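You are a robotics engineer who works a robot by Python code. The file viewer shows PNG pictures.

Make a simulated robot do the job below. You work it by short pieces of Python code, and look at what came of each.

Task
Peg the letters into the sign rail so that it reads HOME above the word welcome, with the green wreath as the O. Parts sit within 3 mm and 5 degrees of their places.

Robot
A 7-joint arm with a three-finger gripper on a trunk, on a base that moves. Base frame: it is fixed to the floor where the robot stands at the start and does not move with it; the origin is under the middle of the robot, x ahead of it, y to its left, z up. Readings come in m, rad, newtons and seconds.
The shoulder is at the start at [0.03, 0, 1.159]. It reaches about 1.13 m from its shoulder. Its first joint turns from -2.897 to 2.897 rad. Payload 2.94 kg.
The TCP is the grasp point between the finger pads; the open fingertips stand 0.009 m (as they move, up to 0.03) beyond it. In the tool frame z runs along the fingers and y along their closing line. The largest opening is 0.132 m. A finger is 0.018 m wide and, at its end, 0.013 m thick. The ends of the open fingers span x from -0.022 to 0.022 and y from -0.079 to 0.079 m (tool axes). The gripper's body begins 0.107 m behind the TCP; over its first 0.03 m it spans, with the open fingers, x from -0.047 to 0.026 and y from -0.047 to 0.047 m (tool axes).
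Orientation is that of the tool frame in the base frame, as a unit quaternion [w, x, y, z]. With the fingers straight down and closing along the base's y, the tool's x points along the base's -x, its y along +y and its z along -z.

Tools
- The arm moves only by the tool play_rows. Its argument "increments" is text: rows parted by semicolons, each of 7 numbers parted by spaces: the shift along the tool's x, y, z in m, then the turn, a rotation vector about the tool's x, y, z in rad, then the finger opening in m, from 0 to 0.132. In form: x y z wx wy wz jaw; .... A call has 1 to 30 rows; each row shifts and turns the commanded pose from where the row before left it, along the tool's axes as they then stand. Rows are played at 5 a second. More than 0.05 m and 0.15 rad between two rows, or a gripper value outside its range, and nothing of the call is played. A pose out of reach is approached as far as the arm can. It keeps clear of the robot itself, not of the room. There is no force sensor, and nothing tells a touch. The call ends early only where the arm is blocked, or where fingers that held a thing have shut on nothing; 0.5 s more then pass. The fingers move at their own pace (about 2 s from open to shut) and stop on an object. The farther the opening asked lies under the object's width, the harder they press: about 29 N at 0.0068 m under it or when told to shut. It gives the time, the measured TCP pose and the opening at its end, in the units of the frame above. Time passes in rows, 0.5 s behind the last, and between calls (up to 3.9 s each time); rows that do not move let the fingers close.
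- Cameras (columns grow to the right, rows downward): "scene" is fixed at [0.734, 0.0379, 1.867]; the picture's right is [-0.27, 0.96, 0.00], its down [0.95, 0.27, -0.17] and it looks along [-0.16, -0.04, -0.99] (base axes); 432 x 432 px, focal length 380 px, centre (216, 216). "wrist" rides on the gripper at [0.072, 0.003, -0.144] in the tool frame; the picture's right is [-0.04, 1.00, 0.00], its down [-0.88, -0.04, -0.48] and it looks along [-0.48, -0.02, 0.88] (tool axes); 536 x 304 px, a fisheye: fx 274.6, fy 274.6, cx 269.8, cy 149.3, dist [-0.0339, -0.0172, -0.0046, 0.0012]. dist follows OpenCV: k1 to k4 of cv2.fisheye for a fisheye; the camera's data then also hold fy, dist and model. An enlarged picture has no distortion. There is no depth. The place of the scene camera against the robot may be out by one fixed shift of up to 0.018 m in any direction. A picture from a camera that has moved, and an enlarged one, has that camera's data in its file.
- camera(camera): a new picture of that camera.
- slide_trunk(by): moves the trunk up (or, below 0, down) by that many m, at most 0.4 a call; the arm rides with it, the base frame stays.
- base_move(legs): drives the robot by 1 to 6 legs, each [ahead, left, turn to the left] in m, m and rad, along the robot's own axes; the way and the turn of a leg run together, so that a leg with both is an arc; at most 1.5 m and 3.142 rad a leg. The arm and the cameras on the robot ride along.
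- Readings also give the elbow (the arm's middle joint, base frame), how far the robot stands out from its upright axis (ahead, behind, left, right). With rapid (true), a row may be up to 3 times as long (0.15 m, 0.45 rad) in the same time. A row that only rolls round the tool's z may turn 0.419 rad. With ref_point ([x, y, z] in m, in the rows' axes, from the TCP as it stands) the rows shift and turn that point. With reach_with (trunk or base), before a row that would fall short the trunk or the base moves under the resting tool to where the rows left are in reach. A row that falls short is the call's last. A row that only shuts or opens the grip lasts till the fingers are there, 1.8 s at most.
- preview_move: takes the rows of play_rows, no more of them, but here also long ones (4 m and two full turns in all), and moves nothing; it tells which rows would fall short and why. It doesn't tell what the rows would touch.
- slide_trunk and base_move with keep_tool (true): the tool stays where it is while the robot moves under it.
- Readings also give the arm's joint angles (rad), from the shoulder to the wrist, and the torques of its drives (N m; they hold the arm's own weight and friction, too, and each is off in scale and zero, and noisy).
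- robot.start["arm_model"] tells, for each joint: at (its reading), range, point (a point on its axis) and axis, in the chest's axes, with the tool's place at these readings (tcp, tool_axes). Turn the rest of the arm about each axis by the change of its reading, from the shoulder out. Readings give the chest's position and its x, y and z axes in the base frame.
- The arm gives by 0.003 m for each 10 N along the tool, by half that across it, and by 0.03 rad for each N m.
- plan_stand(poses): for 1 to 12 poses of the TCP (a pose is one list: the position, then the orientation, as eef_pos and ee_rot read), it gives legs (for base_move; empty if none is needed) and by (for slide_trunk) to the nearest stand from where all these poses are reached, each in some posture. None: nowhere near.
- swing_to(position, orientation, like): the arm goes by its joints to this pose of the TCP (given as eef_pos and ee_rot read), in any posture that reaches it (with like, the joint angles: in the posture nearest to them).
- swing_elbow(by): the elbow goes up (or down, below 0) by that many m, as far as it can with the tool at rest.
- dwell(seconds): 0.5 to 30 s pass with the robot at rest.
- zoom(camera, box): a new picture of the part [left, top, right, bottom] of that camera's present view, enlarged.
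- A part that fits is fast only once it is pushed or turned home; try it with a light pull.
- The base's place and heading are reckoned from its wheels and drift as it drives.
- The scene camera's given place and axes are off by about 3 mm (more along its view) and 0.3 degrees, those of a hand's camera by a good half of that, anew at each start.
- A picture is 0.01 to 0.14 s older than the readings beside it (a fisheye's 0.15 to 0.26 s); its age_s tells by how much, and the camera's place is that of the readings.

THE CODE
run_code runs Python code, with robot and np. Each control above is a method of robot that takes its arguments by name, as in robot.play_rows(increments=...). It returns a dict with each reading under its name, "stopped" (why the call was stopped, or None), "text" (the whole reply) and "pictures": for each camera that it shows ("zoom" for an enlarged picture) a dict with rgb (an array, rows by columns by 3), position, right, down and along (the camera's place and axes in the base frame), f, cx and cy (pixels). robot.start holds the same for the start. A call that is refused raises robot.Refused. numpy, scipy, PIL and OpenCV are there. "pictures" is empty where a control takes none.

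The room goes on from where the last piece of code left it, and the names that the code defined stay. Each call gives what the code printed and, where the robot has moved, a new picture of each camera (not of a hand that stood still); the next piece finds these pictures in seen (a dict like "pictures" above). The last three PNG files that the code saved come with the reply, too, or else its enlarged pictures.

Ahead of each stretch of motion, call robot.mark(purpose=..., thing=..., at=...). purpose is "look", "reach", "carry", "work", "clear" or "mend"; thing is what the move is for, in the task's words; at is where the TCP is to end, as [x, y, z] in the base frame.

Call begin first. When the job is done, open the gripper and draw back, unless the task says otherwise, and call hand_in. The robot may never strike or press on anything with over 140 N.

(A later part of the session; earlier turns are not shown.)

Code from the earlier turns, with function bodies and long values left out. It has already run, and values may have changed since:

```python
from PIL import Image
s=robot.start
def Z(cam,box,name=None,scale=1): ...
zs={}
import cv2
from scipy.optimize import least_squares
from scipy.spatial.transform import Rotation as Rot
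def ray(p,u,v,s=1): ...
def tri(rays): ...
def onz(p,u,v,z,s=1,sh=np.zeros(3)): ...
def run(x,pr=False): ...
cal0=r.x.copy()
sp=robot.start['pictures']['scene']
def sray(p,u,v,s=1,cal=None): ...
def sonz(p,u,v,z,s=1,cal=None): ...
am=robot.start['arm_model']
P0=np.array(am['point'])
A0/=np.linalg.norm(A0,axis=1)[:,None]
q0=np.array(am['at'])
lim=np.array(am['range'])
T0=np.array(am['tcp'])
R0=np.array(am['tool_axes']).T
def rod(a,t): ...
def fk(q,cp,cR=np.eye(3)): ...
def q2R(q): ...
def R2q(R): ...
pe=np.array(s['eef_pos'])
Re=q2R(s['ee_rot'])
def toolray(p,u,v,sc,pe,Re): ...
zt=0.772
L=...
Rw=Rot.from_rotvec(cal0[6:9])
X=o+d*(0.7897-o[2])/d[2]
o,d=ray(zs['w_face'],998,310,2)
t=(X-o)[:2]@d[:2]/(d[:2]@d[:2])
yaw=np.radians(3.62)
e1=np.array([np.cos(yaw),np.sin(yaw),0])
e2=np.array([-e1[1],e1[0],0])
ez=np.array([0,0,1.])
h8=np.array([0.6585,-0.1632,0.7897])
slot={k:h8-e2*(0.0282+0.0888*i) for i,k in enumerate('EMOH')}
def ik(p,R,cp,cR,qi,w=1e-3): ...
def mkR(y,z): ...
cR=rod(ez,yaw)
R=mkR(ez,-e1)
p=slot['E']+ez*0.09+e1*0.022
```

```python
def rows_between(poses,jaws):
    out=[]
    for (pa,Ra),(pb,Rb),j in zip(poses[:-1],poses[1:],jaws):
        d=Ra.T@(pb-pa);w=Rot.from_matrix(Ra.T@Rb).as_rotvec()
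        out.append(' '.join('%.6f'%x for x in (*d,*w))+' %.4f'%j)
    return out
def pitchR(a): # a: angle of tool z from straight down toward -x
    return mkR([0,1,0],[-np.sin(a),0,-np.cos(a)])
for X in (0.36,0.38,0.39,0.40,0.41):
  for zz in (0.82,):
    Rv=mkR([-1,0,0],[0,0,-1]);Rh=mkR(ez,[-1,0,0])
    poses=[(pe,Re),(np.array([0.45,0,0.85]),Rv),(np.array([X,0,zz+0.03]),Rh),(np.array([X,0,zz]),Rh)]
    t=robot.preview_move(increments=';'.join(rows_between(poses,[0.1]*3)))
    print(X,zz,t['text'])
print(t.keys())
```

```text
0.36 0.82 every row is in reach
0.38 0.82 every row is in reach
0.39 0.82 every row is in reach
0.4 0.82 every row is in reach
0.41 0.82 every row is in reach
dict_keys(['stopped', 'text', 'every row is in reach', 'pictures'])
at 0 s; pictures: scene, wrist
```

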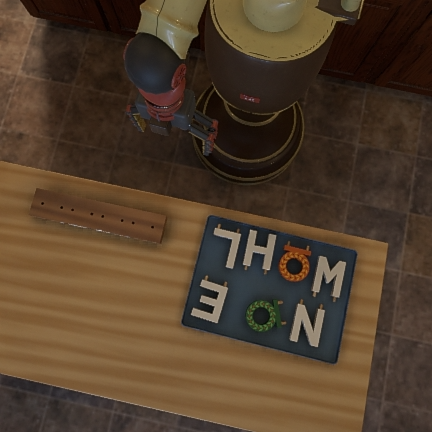

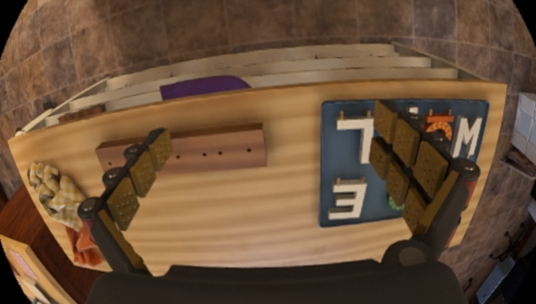

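```python
for zz in (0.74,0.78,0.82,0.86):
  for X in (0.41,0.415,0.42,0.425,0.43,0.44,0.46):
    poses=[(pe,Re),(np.array([0.45,0,0.85]),Rv),(np.array([X,0,zz+0.03]),Rh),(np.array([X,0,zz]),Rh)]
    t=robot.preview_move(increments=';'.join(rows_between(poses,[0.1]*3)))
    q,ep,er=ik(np.array([X,0,zz]),Rh,np.array(s['chest position']),np.array(s['chest axes']).T,np.array([0,1.4,0.2,1.0,0,1.9,-1.57]),1e-4)
    print(X,zz,round(ep,4),round(er,4),t['text'][:300])
    if 'every' not in t['text']: break
```

```text
0.41 0.74 0.0 0.0 every row is in reach
0.415 0.74 0.0 0.0 every row is in reach
0.42 0.74 0.0 0.0 every row is in reach
0.425 0.74 0.0017 0.007 would fall short: row 3 (row 3: joint 6 at its end (1 is at the shoulder); short by 0.008 m and 0.0 rad; the last pose is in reach with the trunk moved by -0.05 m; with reach_with the robot looks for a place from which the rows are in reach)
0.41 0.78 0.0 0.0 every row is in reach
0.415 0.78 0.0 0.0 every row is in reach
0.42 0.78 0.0 0.0 every row is in reach
0.425 0.78 0.0002 0.0009 every row is in reach
0.43 0.78 0.0023 0.0091 every row is in reach
0.44 0.78 0.0064 0.0255 would fall short: row 3 (row 3: joint 6 at its end (1 is at the shoulder); short by 0.021 m and 0.035 rad; no clear posture reaches the last pose from here; it does with the base 0.1 m ahead and 0.0 to the left; it does with the tool turned by [0.0, -0.262, 0.0] rad about the base axes; with reach_w
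0.41 0.82 0.0 0.0 every row is in reach
0.415 0.82 0.0 0.0 every row is in reach
0.42 0.82 0.0 0.0 every row is in reach
0.425 0.82 0.0002 0.0006 every row is in reach
0.43 0.82 0.0022 0.0089 every row is in reach
0.44 0.82 0.0064 0.0253 would fall short: row 3 (row 3: joint 6 at its end (1 is at the shoulder); short by 0.027 m and 0.035 rad; no clear posture reaches the last pose from here; it does with the base 0.1 m ahead and 0.0 to the left; it does with the tool turned by [0.0, -0.262, 0.0] rad about the base axes; with reach_w
0.41 0.86 0.0 0.0 every row is in reach
0.415 0.86 0.0 0.0 every row is in reach
0.42 0.86 0.0 0.0 every row is in reach
0.425 0.86 0.0016 0.0062 every row is in reach
0.43 0.86 0.0037 0.0144 would fall short: row 3 (row 3: joint 6 at its end (1 is at the shoulder); short by 0.01 m and 0.017 rad; no clear posture reaches the last pose from here; it does with the base 0.1 m ahead and 0.0 to the left; it does with the tool turned by [0.0, -0.262, 0.0] rad about the base axes; with reach_wi
at 0 s; pictures: scene, wrist
```

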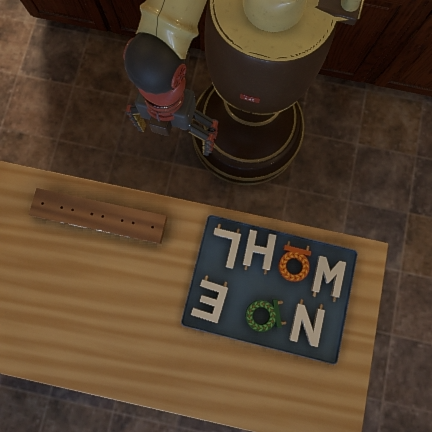

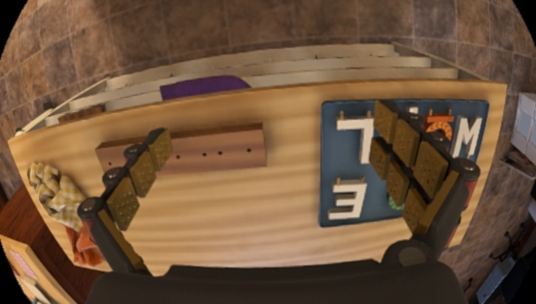

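```python
robot.mark(purpose='reach',thing='letter H',at=[0.625,0.147,0.78])
r1=robot.slide_trunk(by=0.085)
tgt=0.264*e1-0.32*e2
print(tgt)
r1=robot.base_move(legs=[[float(tgt[0]-0.0009),float(tgt[1]+0.0012),0]])
print(r1['text'])
```

```text
[ 0.2837 -0.3027  0.    ]
time: 4.9
eef_pos: [0.7673, -0.4351, 1.1884]
ee_rot: [-0.002, 0.005, 1.0, 0.0]
opening: 0.1319
joint angles: [0.253, -0.033, 0.367, 1.855, 0.0, 0.951, -0.253]
joint torques: [0.86, -20.7, -16.55, -9.5, 0.39, -0.43, 0.44]
elbow: [0.4158, -0.3388, 1.6643]
trunk travel left (down, up): [-0.307, 0.233]
robot x, y, heading: [0.279, -0.3093, -0.007]
stands out: [0.545, 0.297, 0.274, 0.27]
chest position: [0.2884, -0.3117, 1.2416]
chest axes: [[0.9999, -0.0108, -0.0037], [0.0108, 0.9999, 0.0], [0.0037, -0.0001, 1.0]]
at 5 s; pictures: scene, wrist
```

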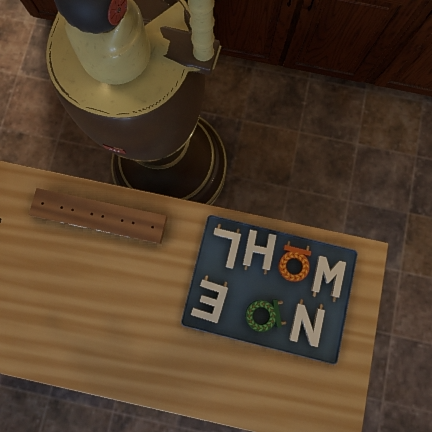

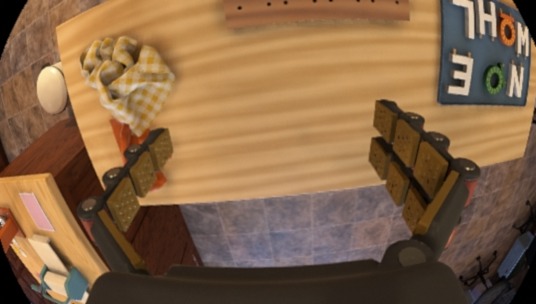

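```python
st1=r1
zs['w2_rail']=Z('wrist',[220,0,415,60],'a.png',2)
zs['w2_tray']=Z('wrist',[435,0,536,110],'b.png',2)
zs['w2_face']=Z('wrist',[265,0,365,50],'c.png',2)
for k in ('w2_rail','w2_tray'): print({a:b for a,b in zs[k].items() if a!='rgb'})
pe=np.array(r1['eef_pos']);Re=q2R(r1['ee_rot'])
print('cam in tool',Re.T@(zs['w2_rail']['position']-pe),[Re.T@zs['w2_rail'][k] for k in('right','down','along')])
print(fk(np.array(r1['joint angles']),np.array(r1['chest position']),np.array(r1['chest axes']).T)[:2])
print(robot.camera(camera='scene')['text'])
```

```text
{'position': array([ 0.6959, -0.4296,  1.3324]), 'right': array([ 0.0528,  0.9986, -0.0014]), 'down': array([ 0.8803, -0.046 ,  0.4723]), 'along': array([ 0.4716, -0.0261, -0.8814]), 'f': 597.1, 'cx': 124.0, 'cy': 581.9, 'age_s': 0.2}
{'position': array([ 0.6959, -0.4296,  1.3324]), 'right': array([ 0.0528,  0.9986, -0.0014]), 'down': array([ 0.8803, -0.046 ,  0.4723]), 'along': array([ 0.4716, -0.0261, -0.8814]), 'f': 271.2, 'cx': -45.9, 'cy': 581.5, 'age_s': 0.2}
cam in tool [ 0.072   0.0048 -0.1437] [array([-0.0428,  0.9991,  0.0012]), array([-0.8788, -0.0372, -0.4758]), array([-0.4754, -0.0214,  0.8795])]
(array([ 0.7645, -0.4338,  1.1902]), array([[-0.9999,  0.0107,  0.0011],
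       [ 0.0107,  0.9999, -0.0001],
       [-0.0011, -0.0002, -1.    ]]))
taken
at 5 s; pictures: a.png, b.png, c.png
```

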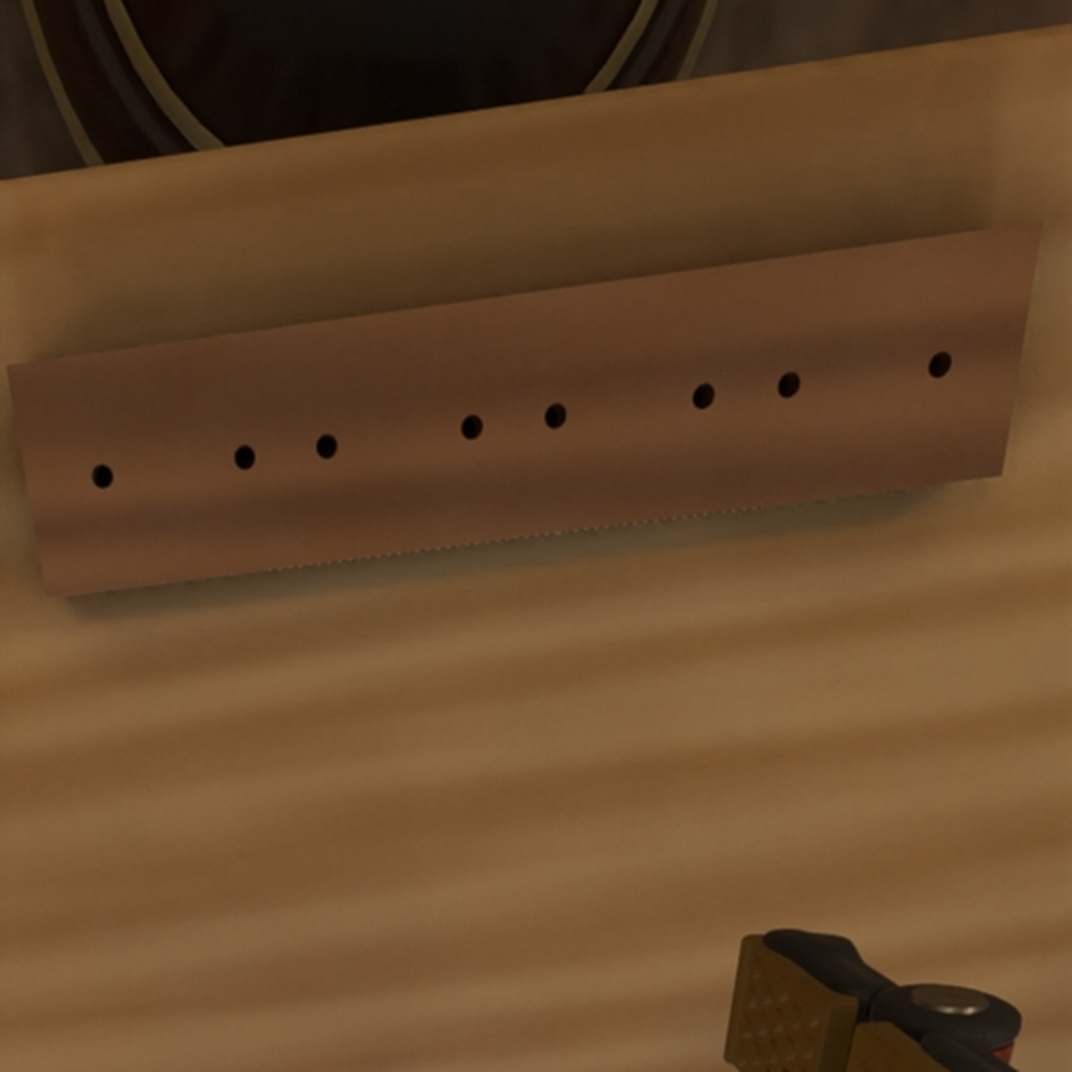

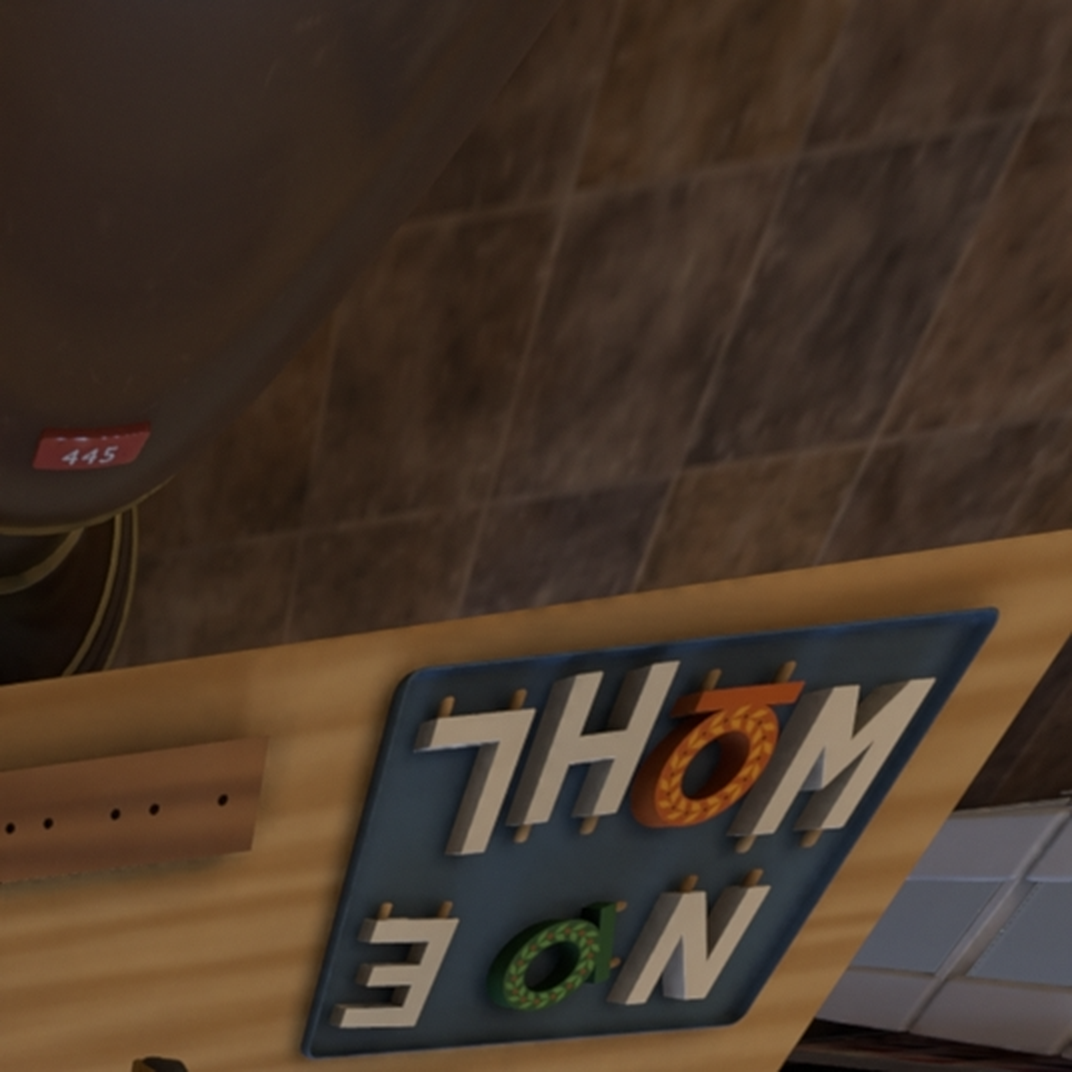

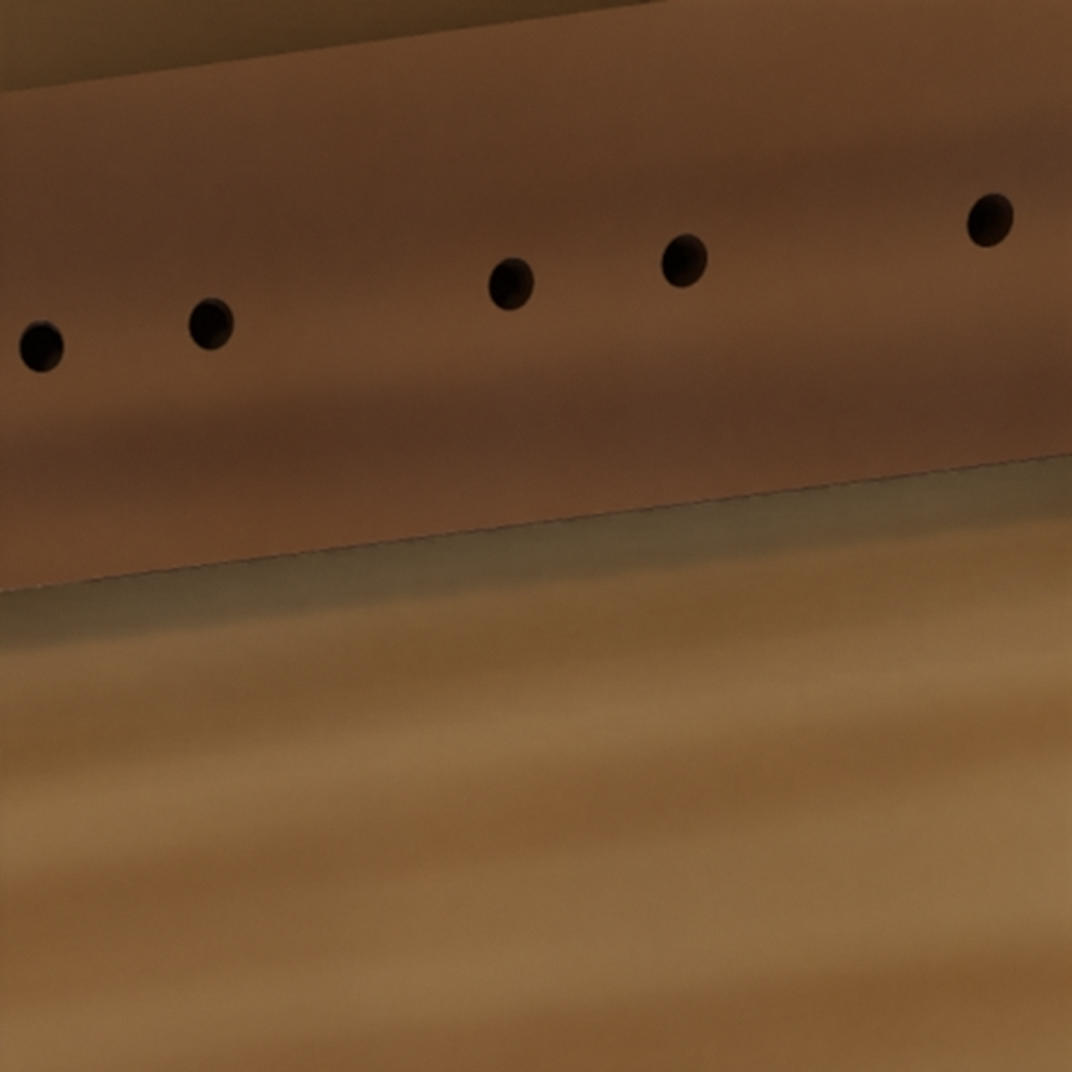

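```python
from scipy.ndimage import map_coordinates, gaussian_filter
def hole_center(p,u,v,rad):
    # subpixel ellipse fit; coordinates continuous (pixel centre at +0.5)
    g=gaussian_filter(p['rgb'][...,0].astype(float),0.6)
    for it in range(2):
        pts=[]
        for a in np.linspace(0,2*np.pi,72,endpoint=False):
            t=np.arange(0.3*rad,1.6*rad,0.1)
            pr=map_coordinates(g,[v-0.5+t*np.sin(a),u-0.5+t*np.cos(a)],order=3)
            d=np.gradient(pr);i=np.argmax(d);pts.append((u+t[i]*np.cos(a),v+t[i]*np.sin(a)))
        (u,v),(A,B),ang=cv2.fitEllipse(np.array(pts,np.float32))
    return u,v,A,B
hs=[]
for k,uvs in (('railA',[(203,270),(423,317),(549,345),(770,392)]),('railB',[(67,304),(289,352),(416,379),(639,427)])):
    for u,v in uvs:
        u,v,A,B=hole_center(zs[k],u/2,v/2,8.5);X=sonz(zs[k],u,v,0.7897);hs.append(X)
        print(X,(A+B)/2/zs[k]['f']*((X-zs[k]['position']-cal0[:3])@zs[k]['along']))
hs=np.array(hs);print(np.linalg.norm(np.diff(hs,axis=0),axis=1))
obs=[]
for X,(u,v) in zip(hs,[(102,476),(245,457),(327,446),(472,427),(556,416),(704,396),(789,384),(940,364)]):
    u,v,A,B=hole_center(zs['w2_rail'],u/2,v/2,5.8);obs.append((X,zs['w2_rail'],u,v));print(onz(zs['w2_rail'],u,v,0.7897)-X)
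LC={k:np.array([sonz(zs[k],*uv,0.772,2) for uv in v]) for k,v in L.items()}
for X,uv in [(LC['H'][2],(679,661)),(LC['H'][3],(577,674)),(LC['M'][2],(935,678)),(LC['E'][0],(459,918)),(LC['E'][3],(416,1026)),(LC['E'][2],(341,1027)),(LC['M'][1],(841,827))]:
    obs.append((X,zs['w2_tray'],uv[0]/2,uv[1]/2));print(onz(zs['w2_tray'],*uv,0.772,2)-X)
def proj(p,X):
    d=np.atleast_2d(X)-p['position'];z=d@p['along']
    return np.c_[p['cx']+p['f']*(d@p['right'])/z,p['cy']+p['f']*(d@p['down'])/z]
c0=hs.mean(0)
def W(x,X): return Rot.from_rotvec(x[3:6]).apply(X-c0)+c0+x[:3]
rr=least_squares(lambda x:np.r_[np.concatenate([proj(p,W(x,X))[0]-(u,v) for X,p,u,v in obs])/0.3,x[3:5]/0.003],np.zeros(6))
print(rr.x,rr.fun*0.3);xw=rr.x
print(W(xw,hs));print(W(xw,LC['H']))
```

```text
[ 0.679  -0.4856  0.7897] 0.008286480217102026
[ 0.6754 -0.4291  0.7897] 0.008320779192528355
[ 0.6733 -0.3968  0.7897] 0.008339632161776281
[ 0.6698 -0.3404  0.7897] 0.00836167856965069
[ 0.6677 -0.3081  0.7897] 0.008366646172334211
[ 0.6641 -0.2517  0.7897] 0.008320794471415002
[ 0.6621 -0.2194  0.7897] 0.008334913069605399
[ 0.6585 -0.1631  0.7897] 0.008343872390092601
[0.0566 0.0324 0.0566 0.0323 0.0565 0.0323 0.0565]
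[-0.0026 -0.0011 -0.    ]
[-0.0024 -0.0012 -0.    ]
[-0.0024 -0.0013 -0.    ]
[-0.0023 -0.0015 -0.    ]
[-0.0022 -0.0016 -0.    ]
[-0.0021 -0.0018 -0.    ]
[-0.002 -0.002 -0.   ]
[-0.0019 -0.0023 -0.    ]
[-0.0009 -0.0025  0.    ]
[-0.0021 -0.0021  0.    ]
[-0.0007 -0.0035  0.    ]
[-0.0023 -0.0021  0.    ]
[-0.0007 -0.0005  0.    ]
[-0.0018 -0.0009  0.    ]
[-0.0003 -0.0049  0.    ]
[-0.0023 -0.0014 -0.001  -0.0007 -0.0023 -0.0019] [-0.1784  0.105  -0.2304 -0.0626 -0.1072  0.0519 -0.0451  0.0316  0.0828  0.0248  0.237  -0.0675  0.4153 -0.0844  0.5533 -0.1159 -0.263  -0.0581 -0.6729
  0.7871 -0.0939 -0.0316 -0.3596  0.3841 -0.7859 -0.4573 -0.6981  0.009   1.0364 -0.4705 -0.0676 -0.2271]
[[ 0.6764 -0.487   0.7888]
 [ 0.6729 -0.4306  0.7888]
 [ 0.6709 -0.3983  0.7887]
 [ 0.6675 -0.3418  0.7887]
 [ 0.6655 -0.3095  0.7887]
 [ 0.662  -0.2531  0.7886]
 [ 0.66   -0.2208  0.7886]
 [ 0.6565 -0.1644  0.7886]]
[[0.6868 0.1115 0.7707]
 [0.6818 0.1872 0.7707]
 [0.5818 0.1808 0.7704]
 [0.5866 0.105  0.7705]]
at 5 s; pictures: none, as the robot has not moved
```

```python
from scipy.spatial.transform import Slerp
log=[]
def camR(p):
    M=np.c_[p['right'],p['down'],p['along']];U,_,Vt=np.linalg.svd(M);return U@Vt
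def rec(r,pic=None):
    global last
    pic=pic or r['pictures'].get('wrist') or robot.camera(camera='wrist')['pictures']['wrist']
    last=dict(p=np.array(r['eef_pos']),R=q2R(r['ee_rot']),cp=np.array(pic['position'],float),cR=camR(pic),r=r)
    log.append(last);return last
rec(robot.start);rec(st1,zs['w2_rail'])
def handeye():
    t=np.mean([l['R'].T@(l['cp']-l['p']) for l in log],0)
    R=Rot.from_matrix([l['R'].T@l['cR'] for l in log]).mean().as_matrix();return t,R
HE_t=np.array([0.072,0.0032,-0.1442]);HE_R=handeye()[1]
def cur():
    R=last['cR']@HE_R.T;return last['cp']-R@HE_t,R
def bez(P,t):
    P=[np.array(x,float) for x in P]
    while len(P)>1:P=[a+(b-a)*t for a,b in zip(P[:-1],P[1:])]
    return P[0]
def sstep(t,a=0,b=1):
    t=np.clip((t-a)/(b-a),0,1);return t*t*(3-2*t)
def timed(f,vp=0.046,vr=0.138,ramp=(0.35,0.7),end=(0.25,0.55,0.85),N=400):
    ts=np.linspace(0,1,N+1);ps=[f(t) for t in ts]
    c=np.r_[0,np.cumsum([max(np.linalg.norm(b[0]-a[0])/vp,Rot.from_matrix(a[1].T@b[1]).magnitude()/vr,1e-9) for a,b in zip(ps[:-1],ps[1:])])]
    n=1
    while True:
        w=np.ones(n)
        for i,x in enumerate(ramp):
            if i<n:w[i]=min(w[i],x)
        for i,x in enumerate(end):
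            if i<n:w[n-1-i]=min(w[n-1-i],x)
        if w.sum()>=c[-1]:break
        n+=1
    tt=np.interp(np.r_[0,np.cumsum(w)]/w.sum()*c[-1],c,ts)
    return [f(t) for t in tt],tt
def rslerp(Ra,Rb,t): return Ra@Rot.from_rotvec(Rot.from_matrix(Ra.T@Rb).as_rotvec()*t).as_matrix()
def play(poses,jaws,preview=True):
    global cmd
    if np.isscalar(jaws):jaws=[jaws]*(len(poses)-1)
    rows=rows_between(poses,jaws)
    assert len(rows)<=30,len(rows)
    if preview:
        t=robot.preview_move(increments=';'.join(rows))['text']
        if 'every row' not in t: raise RuntimeError(t)
    r=robot.play_rows(increments=';'.join(rows));rec(r);p,R=cur();cmd=poses[-1]
    print('rows',len(rows),'stopped',r['stopped'],'t',r['time'],'open',r['opening'],'\n tcp(cam)',p,'eef',last['p'],'\n err',p-poses[-1][0],Rot.from_matrix(R@poses[-1][1].T).as_rotvec(),'\n q',r['joint angles'],'tq',r['joint torques'],'chest',r['chest position'])
    return r
TH=0.018
def letter_from_corners(C):  # front face bl,br,tr,tl
    r=(C[1]-C[0])+(C[2]-C[3]);u=(C[3]-C[0])+(C[2]-C[1]);r[2]=u[2]=0
    r=r+np.cross(u,ez);r/=np.linalg.norm(r);u=np.cross(ez,r)
    return (C[0]+C[1])/2-ez*TH/2,np.c_[r,u,ez]
LP={k:letter_from_corners(W(xw,LC[k])) for k in LC}
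for k,v in LP.items():print(k,v[0],v[1][:,1])
th=np.radians(8)
def side_grip(lp,ext,gap=0.0015,u=0.05):
    o,R=lp;r_,u_,n_=R.T
    z=-np.cos(th)*n_-np.sin(th)*u_;Rt=mkR(r_,z)
    tip=o+u*u_+n_*(-TH/2+gap+0.022*np.sin(th))
    return tip-ext*z,Rt
pg,Rg=side_grip(LP['H'],0.026)
pre=pg+ez*0.06
p0,Rc=cur()
f=lambda t:(bez([p0,p0*0.35+pre*0.65+ez*0.08,pre+ez*0.10,pre],t),rslerp(Rc,Rg,sstep(t,0,0.9)))
poses,tt=timed(f)
robot.mark(purpose='reach',thing='letter H',at=pg.tolist())
r=play(poses,0.085)
```

```text
H [0.6843 0.1494 0.7617] [-0.9979 -0.0645  0.    ]
M [0.7043 0.3555 0.7616] [-0.9996 -0.0284  0.    ]
E [0.7608 0.0485 0.7619] [ 0.9996 -0.0281  0.    ]
O [0.7901 0.2433 0.7619] [ 0.4018 -0.9157  0.    ]
rows 18 stopped None t 9.5 open 0.0847 
 tcp(cam) [0.6298 0.145  0.8456] eef [0.6306 0.1443 0.845 ] 
 err [-0.001  -0.0009  0.0026] [ 0.0032  0.0014 -0.0017] 
 q [-1.028, 0.494, 0.721, 1.529, -0.353, 0.328, 1.285] tq [0.68, -30.61, -18.18, -4.79, 0.21, -0.64, 0.46] chest [0.2873, -0.3065, 1.2428]
at 10 s; pictures: scene, wrist
```

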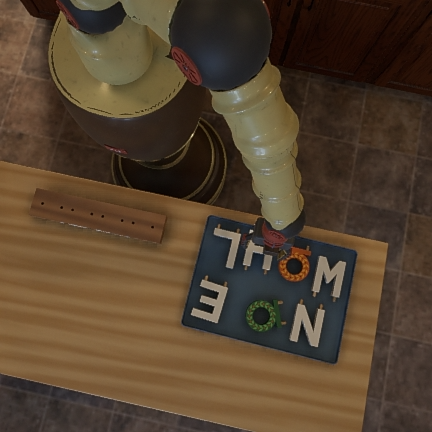

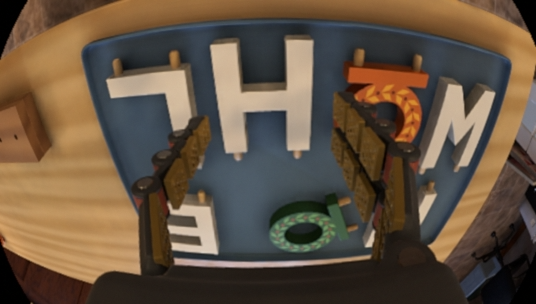

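```python
print(r['text'])
zs['w3_H']=Z('wrist',[195,25,330,165],'a.png',2)
zs['w3_fl']=Z('wrist',[135,105,235,215],'b.png',2)
zs['w3_fr']=Z('wrist',[315,85,425,215],'c.png',2)
for k in ('w3_H',): print({a:b for a,b in zs[k].items() if a!='rgb'})
print('cam in tool',last['R'].T@(last['cp']-last['p']))
```

```text
time: 9.5
eef_pos: [0.6306, 0.1443, 0.845]
ee_rot: [0.068, -0.031, 0.997, 0.003]
opening: 0.0847
joint angles: [-1.028, 0.494, 0.721, 1.529, -0.353, 0.328, 1.285]
joint torques: [0.68, -30.61, -18.18, -4.79, 0.21, -0.64, 0.46]
elbow: [0.4863, -0.0331, 1.4787]
joints allow a turn about the tool's z of: [1.745, -4.363]
trunk travel left (down, up): [-0.307, 0.233]
robot x, y, heading: [0.2788, -0.3092, -0.007]
stands out: [0.374, 0.297, 0.526, 0.27]
chest position: [0.2873, -0.3065, 1.2428]
chest axes: [[0.9999, -0.0107, -0.003], [0.0107, 0.9999, -0.0048], [0.003, 0.0048, 1.0]]
{'position': array([0.5386, 0.142 , 0.9785]), 'right': array([-0.0213,  0.9998,  0.0081]), 'down': array([0.8058, 0.0124, 0.5922]), 'along': array([ 0.5919,  0.0191, -0.8058]), 'f': 947.9, 'cx': 297.3, 'cy': 480.2, 'age_s': 0.188}
cam in tool [ 0.073   0.0037 -0.1447]
at 10 s; pictures: a.png, b.png, c.png
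```

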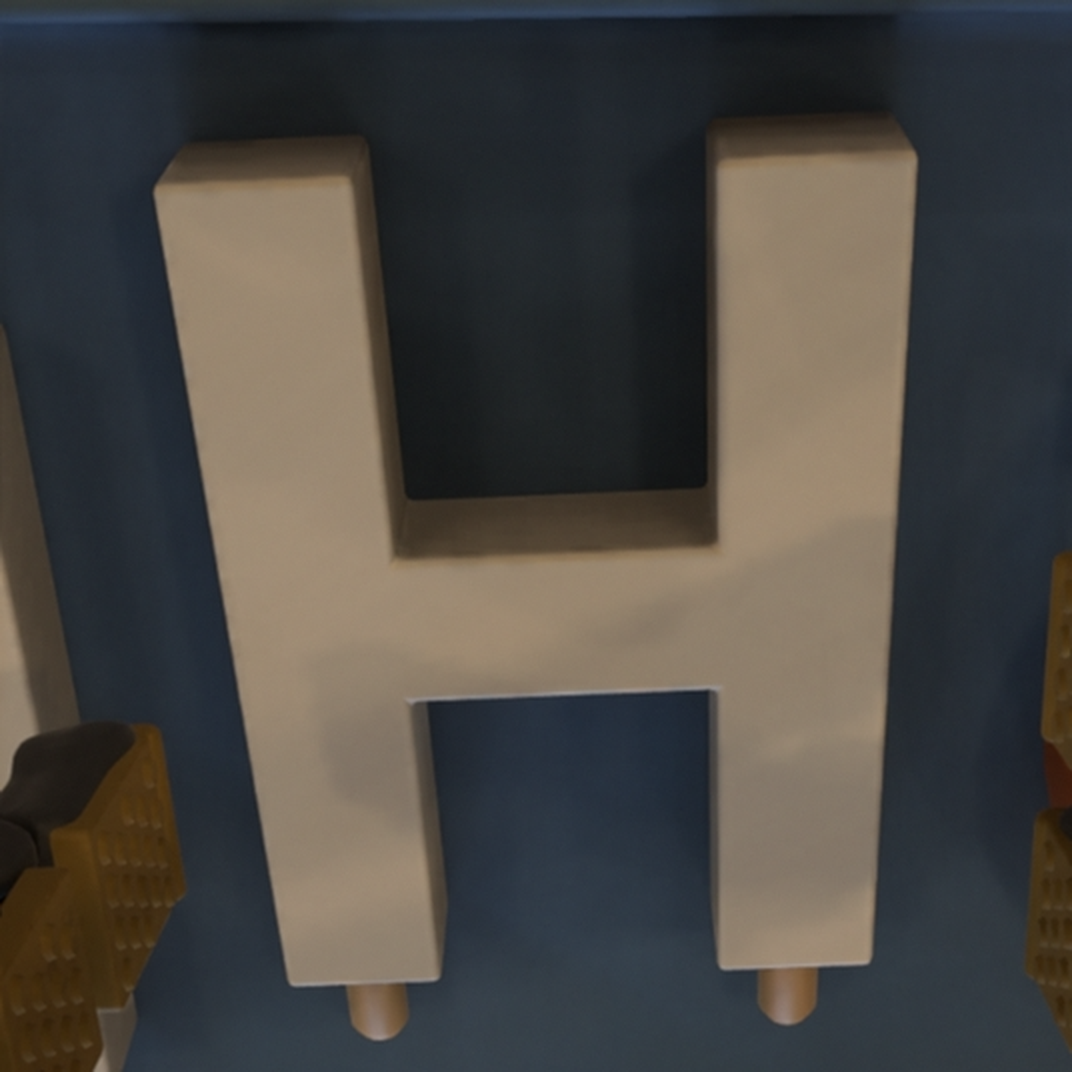

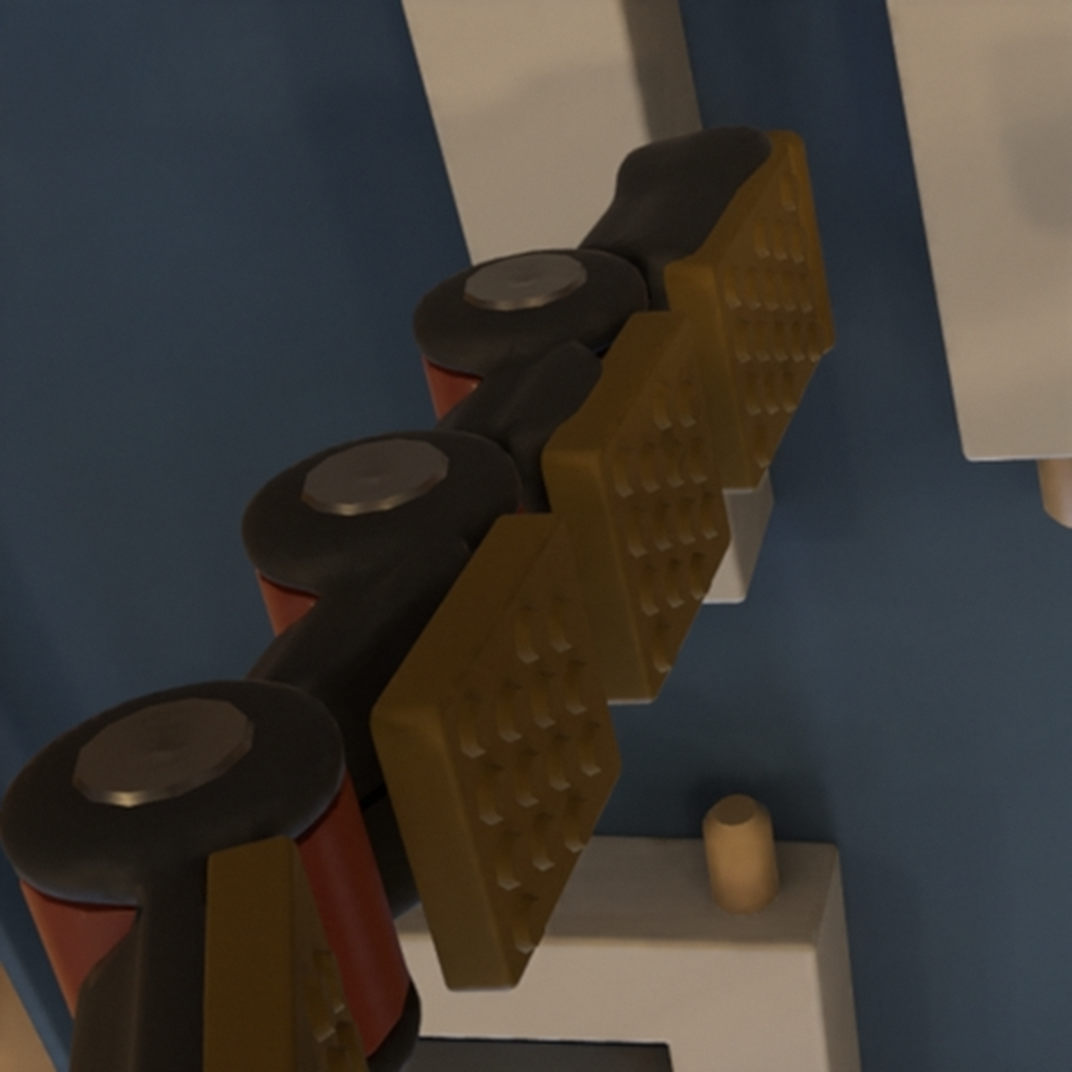

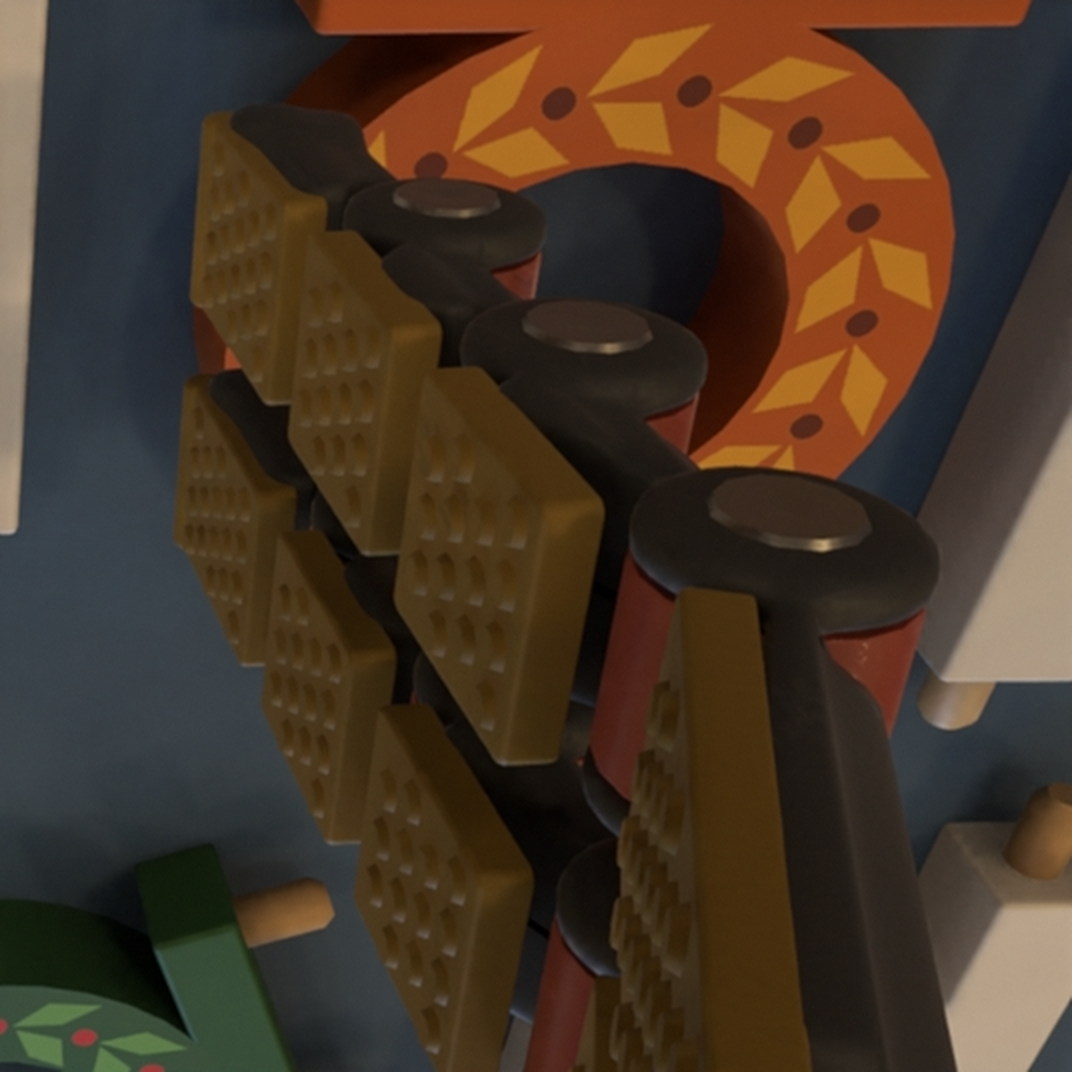

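```python
def cam(p): 
    return dict(p)
def scam(p):
    q=dict(p);Rs=Rot.from_rotvec(cal0[3:6]);Rx=Rot.from_rotvec(xw[3:6])
    q['position']=W(xw,p['position']+cal0[:3])
    for k in('right','down','along'):q[k]=Rx.apply(Rs.apply(p[k]))
    return q
def find_edges(p,X,Xt,rng):
    # X: 3D points, Xt: points a bit further along the edge
    im=gaussian_filter(p['rgb'].astype(float),(0.6,0.6,0));a=proj(p,X);b=proj(p,Xt)
    t=b-a;t/=np.linalg.norm(t,axis=1)[:,None];n=np.c_[-t[:,1],t[:,0]]
    s_=np.arange(-rng,rng+1e-6,0.1);prof=0
    for off in (-1,0,1):
        P=a[:,None]+n[:,None]*s_[None,:,None]+t[:,None]*off-0.5
        prof=prof+np.stack([map_coordinates(im[...,c],[P[...,1],P[...,0]],order=3,mode='nearest') for c in range(3)],-1)/3
    g=np.linalg.norm(np.gradient(prof,axis=1),axis=2)*10;i=g.argmax(1);H_,W_=im.shape[:2]
    ok=(i>0)&(i<len(s_)-1)&(g.max(1)>3)&(a[:,0]>3)&(a[:,0]<W_-3)&(a[:,1]>3)&(a[:,1]<H_-3)
    return a+n*s_[i][:,None],n,ok
def seg(a,b,step=0.002,m=0.002):
    a=np.array(a,float);b=np.array(b,float);l=np.linalg.norm(b-a);d=(b-a)/l
    t=np.linspace(m,l-m,max(2,int((l-2*m)/step)+1));X=a+t[:,None]*d;return np.c_[X,X+d*1e-4]
def poly(P,n,idx=None):
    idx=range(len(P)) if idx is None else idx
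    return np.vstack([seg([*P[i],n],[*P[(i+1)%len(P)],n]) for i in idx])
def T(lp,X): return np.asarray(X)@lp[1].T+lp[0]
def fit_edges(pics,M,lp,rngs=(12,6,3,2),prior=None,name=None,cen=np.array([0,0.05,0])):
    if isinstance(pics,dict):pics=[pics]
    for rng in rngs:
        E=[find_edges(p,T(lp,M[:,:3]),T(lp,M[:,3:]),rng) for p in pics]
        def upd(x):
            R=lp[1]@Rot.from_rotvec(x[3:]).as_matrix();return T(lp,cen+x[:3])-R@cen,R
        def f(x):
            l=upd(x);r=[((proj(p,T(l,M[ok,:3]))-e[ok])*n[ok]).sum(1) for p,(e,n,ok) in zip(pics,E)]
            if prior is not None:r.append(prior(l))
            return np.concatenate(r)
        r=least_squares(f,np.zeros(6),loss='cauchy',f_scale=max(0.4,rng/6),x_scale=[1e-3]*3+[1e-2]*3);lp=upd(r.x)
    print('fit n',len(r.fun),'median res %.2f'%np.median(abs(r.fun)),'inl',(abs(r.fun)<0.7).mean().round(2))
    if name: overlay(pics[0],T(lp,M[:,:3]),name)
    return lp
def overlay(p,X,name,X2=None):
    im=cv2.resize(p['rgb'],None,fx=2,fy=2,interpolation=cv2.INTER_CUBIC)
    for Y,c in((X,(255,0,0)),(X2,(0,255,255))):
        if Y is None: continue
        for u,v in proj(p,Y)*2-0.5: cv2.circle(im,(int(u*16),int(v*16)),24,c,-1,cv2.LINE_AA,4)
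    Image.fromarray(im).save(name)
w_,h_,s_=0.0382,0.1005,0.0201
Hp=[(-w_,0),(-w_+s_,0),(-w_+s_,h_/2-s_/2),(w_-s_,h_/2-s_/2),(w_-s_,0),(w_,0),(w_,h_),(w_-s_,h_),(w_-s_,h_/2+s_/2),(-w_+s_,h_/2+s_/2),(-w_+s_,h_),(-w_,h_)]
MH=poly(Hp,TH/2)
lpH=fit_edges(zs['w3_H'],MH,LP['H'],name='a.png');print(lpH[0],lpH[1].T)
# back edges -> thickness
for th_ in (0.016,0.018,0.02):
    Mb=poly(Hp,TH/2-th_,[6,8,10]);e,n,ok=find_edges(zs['w3_H'],T(lpH,Mb[:,:3]),T(lpH,Mb[:,3:]),8)
    print(th_,((proj(zs['w3_H'],T(lpH,Mb[:,:3]))-e)*n).sum(1)[::4].round(1))
pc,Rc=cur()
def inplane(p,u,v,ax,val):
    o,d=toolray(p,u,v,2,pc,Rc);return o+d*(val-o[ax])/d[ax]
hw=0.0847/2
for uv in [(803,135),(834,345),(715,270),(752,487),(688,314),(731,535),(602,460),(655,700),(440,715),(514,987)]: print('L',uv,inplane(zs['w3_fl'],*uv,1,-hw))
for uv in [(204,118),(191,300),(288,205),(268,403),(187,382),(175,541),(260,495),(243,662),(395,335),(364,552),(542,520),(503,762)]: print('R',uv,inplane(zs['w3_fr'],*uv,1,hw))
```

```text
fit n 138 median res 0.26 inl 0.64
[0.6804 0.1462 0.7604] [[-0.0747  0.9955  0.0585]
 [-0.9875 -0.082   0.1348]
 [ 0.139  -0.0477  0.9891]]
0.016 [-2.1  7.8 -8.  -3.6  6.9  5.7  7.6 -4.4 -6.4]
0.018 [-6.9 -1.1 -4.7  0.6 -5.9 -0.1  8.  -0.9  8. ]
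0.02 [-7.6 -5.3 -1.3  4.7 -1.8  4.  -5.   0.4  3.1]
L (803, 135) [ 0.0055 -0.0423  0.0302]
L (834, 345) [-0.0124 -0.0424  0.0294]
L (715, 270) [ 0.0069 -0.0423  0.002 ]
L (752, 487) [-0.0096 -0.0423  0.0013]
L (688, 314) [ 0.0071 -0.0423 -0.0053]
L (731, 535) [-0.0096 -0.0423 -0.0052]
L (602, 460) [ 0.0074 -0.0423 -0.0252]
L (655, 700) [-0.0093 -0.0423 -0.0251]
L (440, 715) [ 0.0086 -0.0423 -0.052 ]
L (514, 987) [-0.0081 -0.0423 -0.0519]
R (204, 118) [0.0212 0.0423 0.0232]
R (191, 300) [0.0041 0.0423 0.0229]
R (288, 205) [ 0.023   0.0423 -0.0057]
R (268, 403) [ 0.0067  0.0423 -0.0056]
R (187, 382) [-0.0038  0.0423  0.022 ]
R (175, 541) [-0.0208  0.0423  0.022 ]
R (260, 495) [-0.0013  0.0423 -0.0058]
R (243, 662) [-0.0173  0.0423 -0.0057]
R (395, 335) [ 0.0236  0.0423 -0.0322]
R (364, 552) [ 0.0078  0.0423 -0.0316]
R (542, 520) [ 0.0238  0.0423 -0.0571]
R (503, 762) [ 0.0091  0.0423 -0.0576]
at 10 s; pictures: a.png
```

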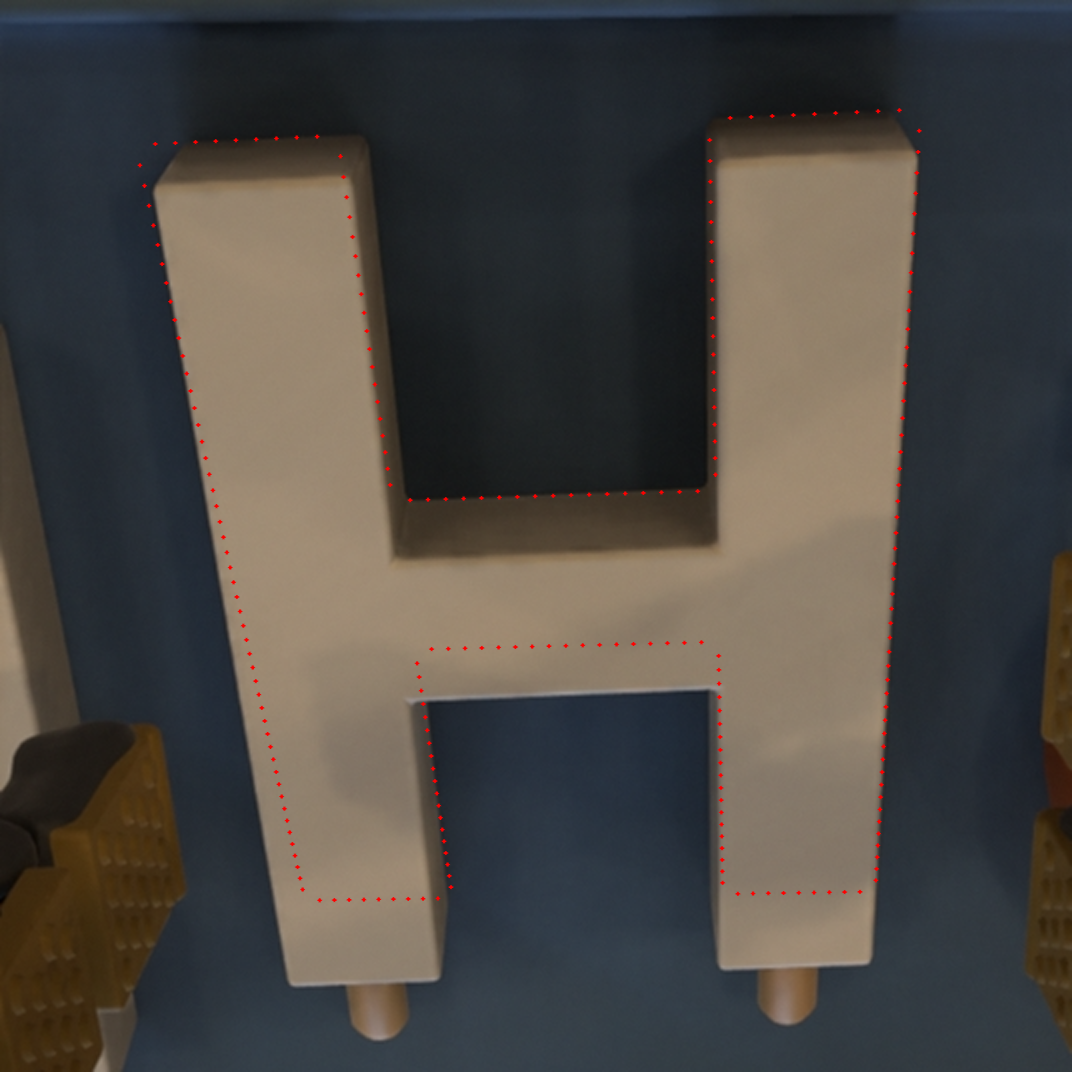

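```python
def fit_pts(obs,lp,prior=None):
    # obs: (pic, X_local, (u,v) in 2x px)
    def upd(x): return lp[0]+x[:3],lp[1]@Rot.from_rotvec(x[3:]).as_matrix()
    def f(x):
        l=upd(x);r=[proj(p,T(l,X))[0]-np.array(uv)/2 for p,X,uv in obs]
        if prior is not None:r.append(prior(l))
        return np.concatenate(r)
    r=least_squares(f,np.zeros(6),x_scale=[1e-3]*3+[1e-2]*3);print('pts res',r.fun.round(1));return upd(r.x)
p=zs['w3_H'];F=TH/2
lpH=fit_pts([(p,(-w_,0,F),(289,987)),(p,(w_,0,F),(872,964)),(p,(w_,h_,F),(918,149)),(p,(-w_,h_,F),(153,184))],LP['H'])
lpH=fit_edges(p,MH,lpH,rngs=(3,2),name='a.png');print(lpH[0],lpH[1].T)
for th_ in (0.016,0.018,0.02):
    Mb=poly(Hp,TH/2-th_,[6,8,10]);e,n,ok=find_edges(p,T(lpH,Mb[:,:3]),T(lpH,Mb[:,3:]),8)
    print(th_,((proj(p,T(lpH,Mb[:,:3]))-e)*n).sum(1)[::4].round(1))
for i in range(12):
    Mb=poly(Hp,TH/2,[i]);e,n,ok=find_edges(p,T(lpH,Mb[:,:3]),T(lpH,Mb[:,3:]),3);print(i,np.median(((proj(p,T(lpH,Mb[:,:3]))-e)*n).sum(1)).round(2),end='; ')
print();print('centre',T(lpH,[0,0.05,0]),T(LP['H'],[0,0.05,0]))
# camera offset from the pads' symmetry
def pad_fit():
    O=[]
    for pic,op,ei,pts in [(zs['w3_fl'],-0.0847,0,[((803,135),0,1,0),((834,345),0,-1,0),((715,270),0,1,1),((752,487),0,-1,1),((602,460),0,1,2),((655,700),0,-1,2),((440,715),0,1,3),((514,987),0,-1,3)]),
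      (zs['w3_fr'],0.0847,0,[((204,118),1,1,0),((191,300),1,-1,0),((288,205),1,1,1),((268,403),1,-1,1),((187,382),-1,1,0),((175,541),-1,-1,0),((260,495),-1,1,1),((243,662),-1,-1,1),((395,335),1,1,2),((364,552),1,-1,2),((542,520),1,1,3),((503,762),1,-1,3)]),
      (zs['w_rail'],-0.1319,1,[((538,405),0,1,0),((565,520),0,-1,0),((458,488),0,1,1),((495,607),0,-1,1),((397,742),0,-1,2),((183,793),0,1,3),((258,937),0,-1,3)]),
      (zs['wLE'],0.1319,1,[((548,62),1,1,0),((523,245),1,-1,0),((680,155),1,1,1),((640,360),1,-1,1),((508,328),-1,1,0),((484,487),-1,-1,0),((622,450),-1,1,1),((588,624),-1,-1,1)])]:
        for uv,fi,sd,row in pts:O.append((pic,op,ei,uv,fi,sd,row))
    def f(x):
        t=HE_t+x[:3];R=Rot.from_rotvec(x[3:6]).as_matrix()@HE_R;ext=[x[6],0.009];zr=[0,*x[7:10]];r=[]
        for pic,op,ei,uv,fi,sd,row in O:
            X=np.array([fi*x[10]+sd*x[11],op/2+np.sign(op)*x[12],ext[ei]-zr[row]]);d=R.T@(X-t)
            r+=[(d[0]/d[2]-(uv[0]/2-pic['cx'])/pic['f'])*d[2]/3e-4,(d[1]/d[2]-(uv[1]/2-pic['cy'])/pic['f'])*d[2]/3e-4]
        return np.r_[r,x[:3]/0.002,x[3:6]/0.003,x[12]/0.0007]
    r=least_squares(f,np.r_[np.zeros(6),0.026,0.028,0.055,0.08,0.0125,0.0085,0],x_scale=1e-3);print(r.x,np.std(r.fun));return r.x
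xp=pad_fit()
```

```text
pts res [ 0.  0. -0. -0.  0.  0. -0. -0.]
fit n 215 median res 0.18 inl 0.81
[0.6872 0.1448 0.7707] [[-0.0616  0.9981 -0.0024]
 [-0.9981 -0.0616 -0.0019]
 [-0.0021  0.0023  1.    ]]
0.016 [ 2.9 -1.1 -1.4  2.7  2.7  2.6  2.7 -1.3 -1.1]
0.018 [5.1 1.1 0.8 5.9 5.9 5.8 5.9 0.8 4.6]
0.02 [7.1 3.2 3.  8.  8.  8.  8.  2.8 3.1]
0 0.0; 1 0.7; 2 3.0; 3 0.4; 4 -0.1; 5 0.1; 6 0.0; 7 0.7; 8 3.0; 9 0.7; 10 -0.1; 11 0.1; 
centre [0.6373 0.1417 0.7706] [0.6344 0.1461 0.7617]
[-0.0001 -0.0015 -0.0049 -0.0044  0.0172  0.0017  0.0259  0.0255  0.0528  0.0798  0.0131  0.0086  0.0015] 1.641183613838929
at 10 s; pictures: a.png
```

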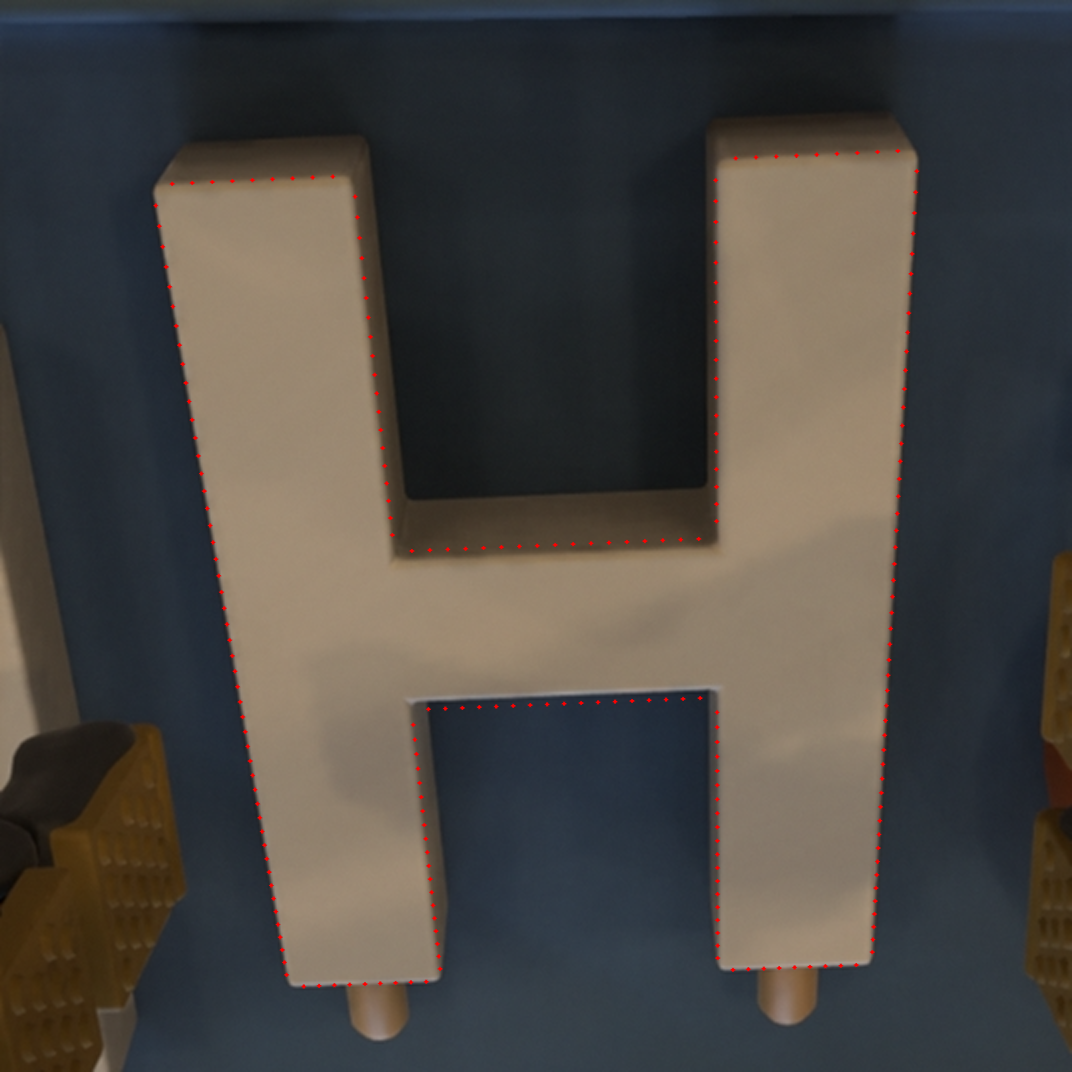

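```python
zs['w3_O']=Z('wrist',[262,180,362,265],'a.png',2)
zs['w3_M']=Z('wrist',[415,72,505,180],'b.png',2)
zs['w3_rail']=Z('wrist',[0,95,60,170],'c.png',2)
zs['w3_E']=Z('wrist',[150,180,240,265])
zs['w3_L']=Z('wrist',[100,40,215,175])
for k in ('w3_O','w3_M','w3_rail'): print({a:b for a,b in zs[k].items() if a in('f','cx','cy')})
```

```text
{'f': 1313.2, 'cx': 39.6, 'cy': -117.4}
{'f': 742.6, 'cx': -441.5, 'cy': 367.7}
{'f': 666.1, 'cx': 1204.6, 'cy': 344.5}
at 10 s; pictures: a.png, b.png, c.png
```

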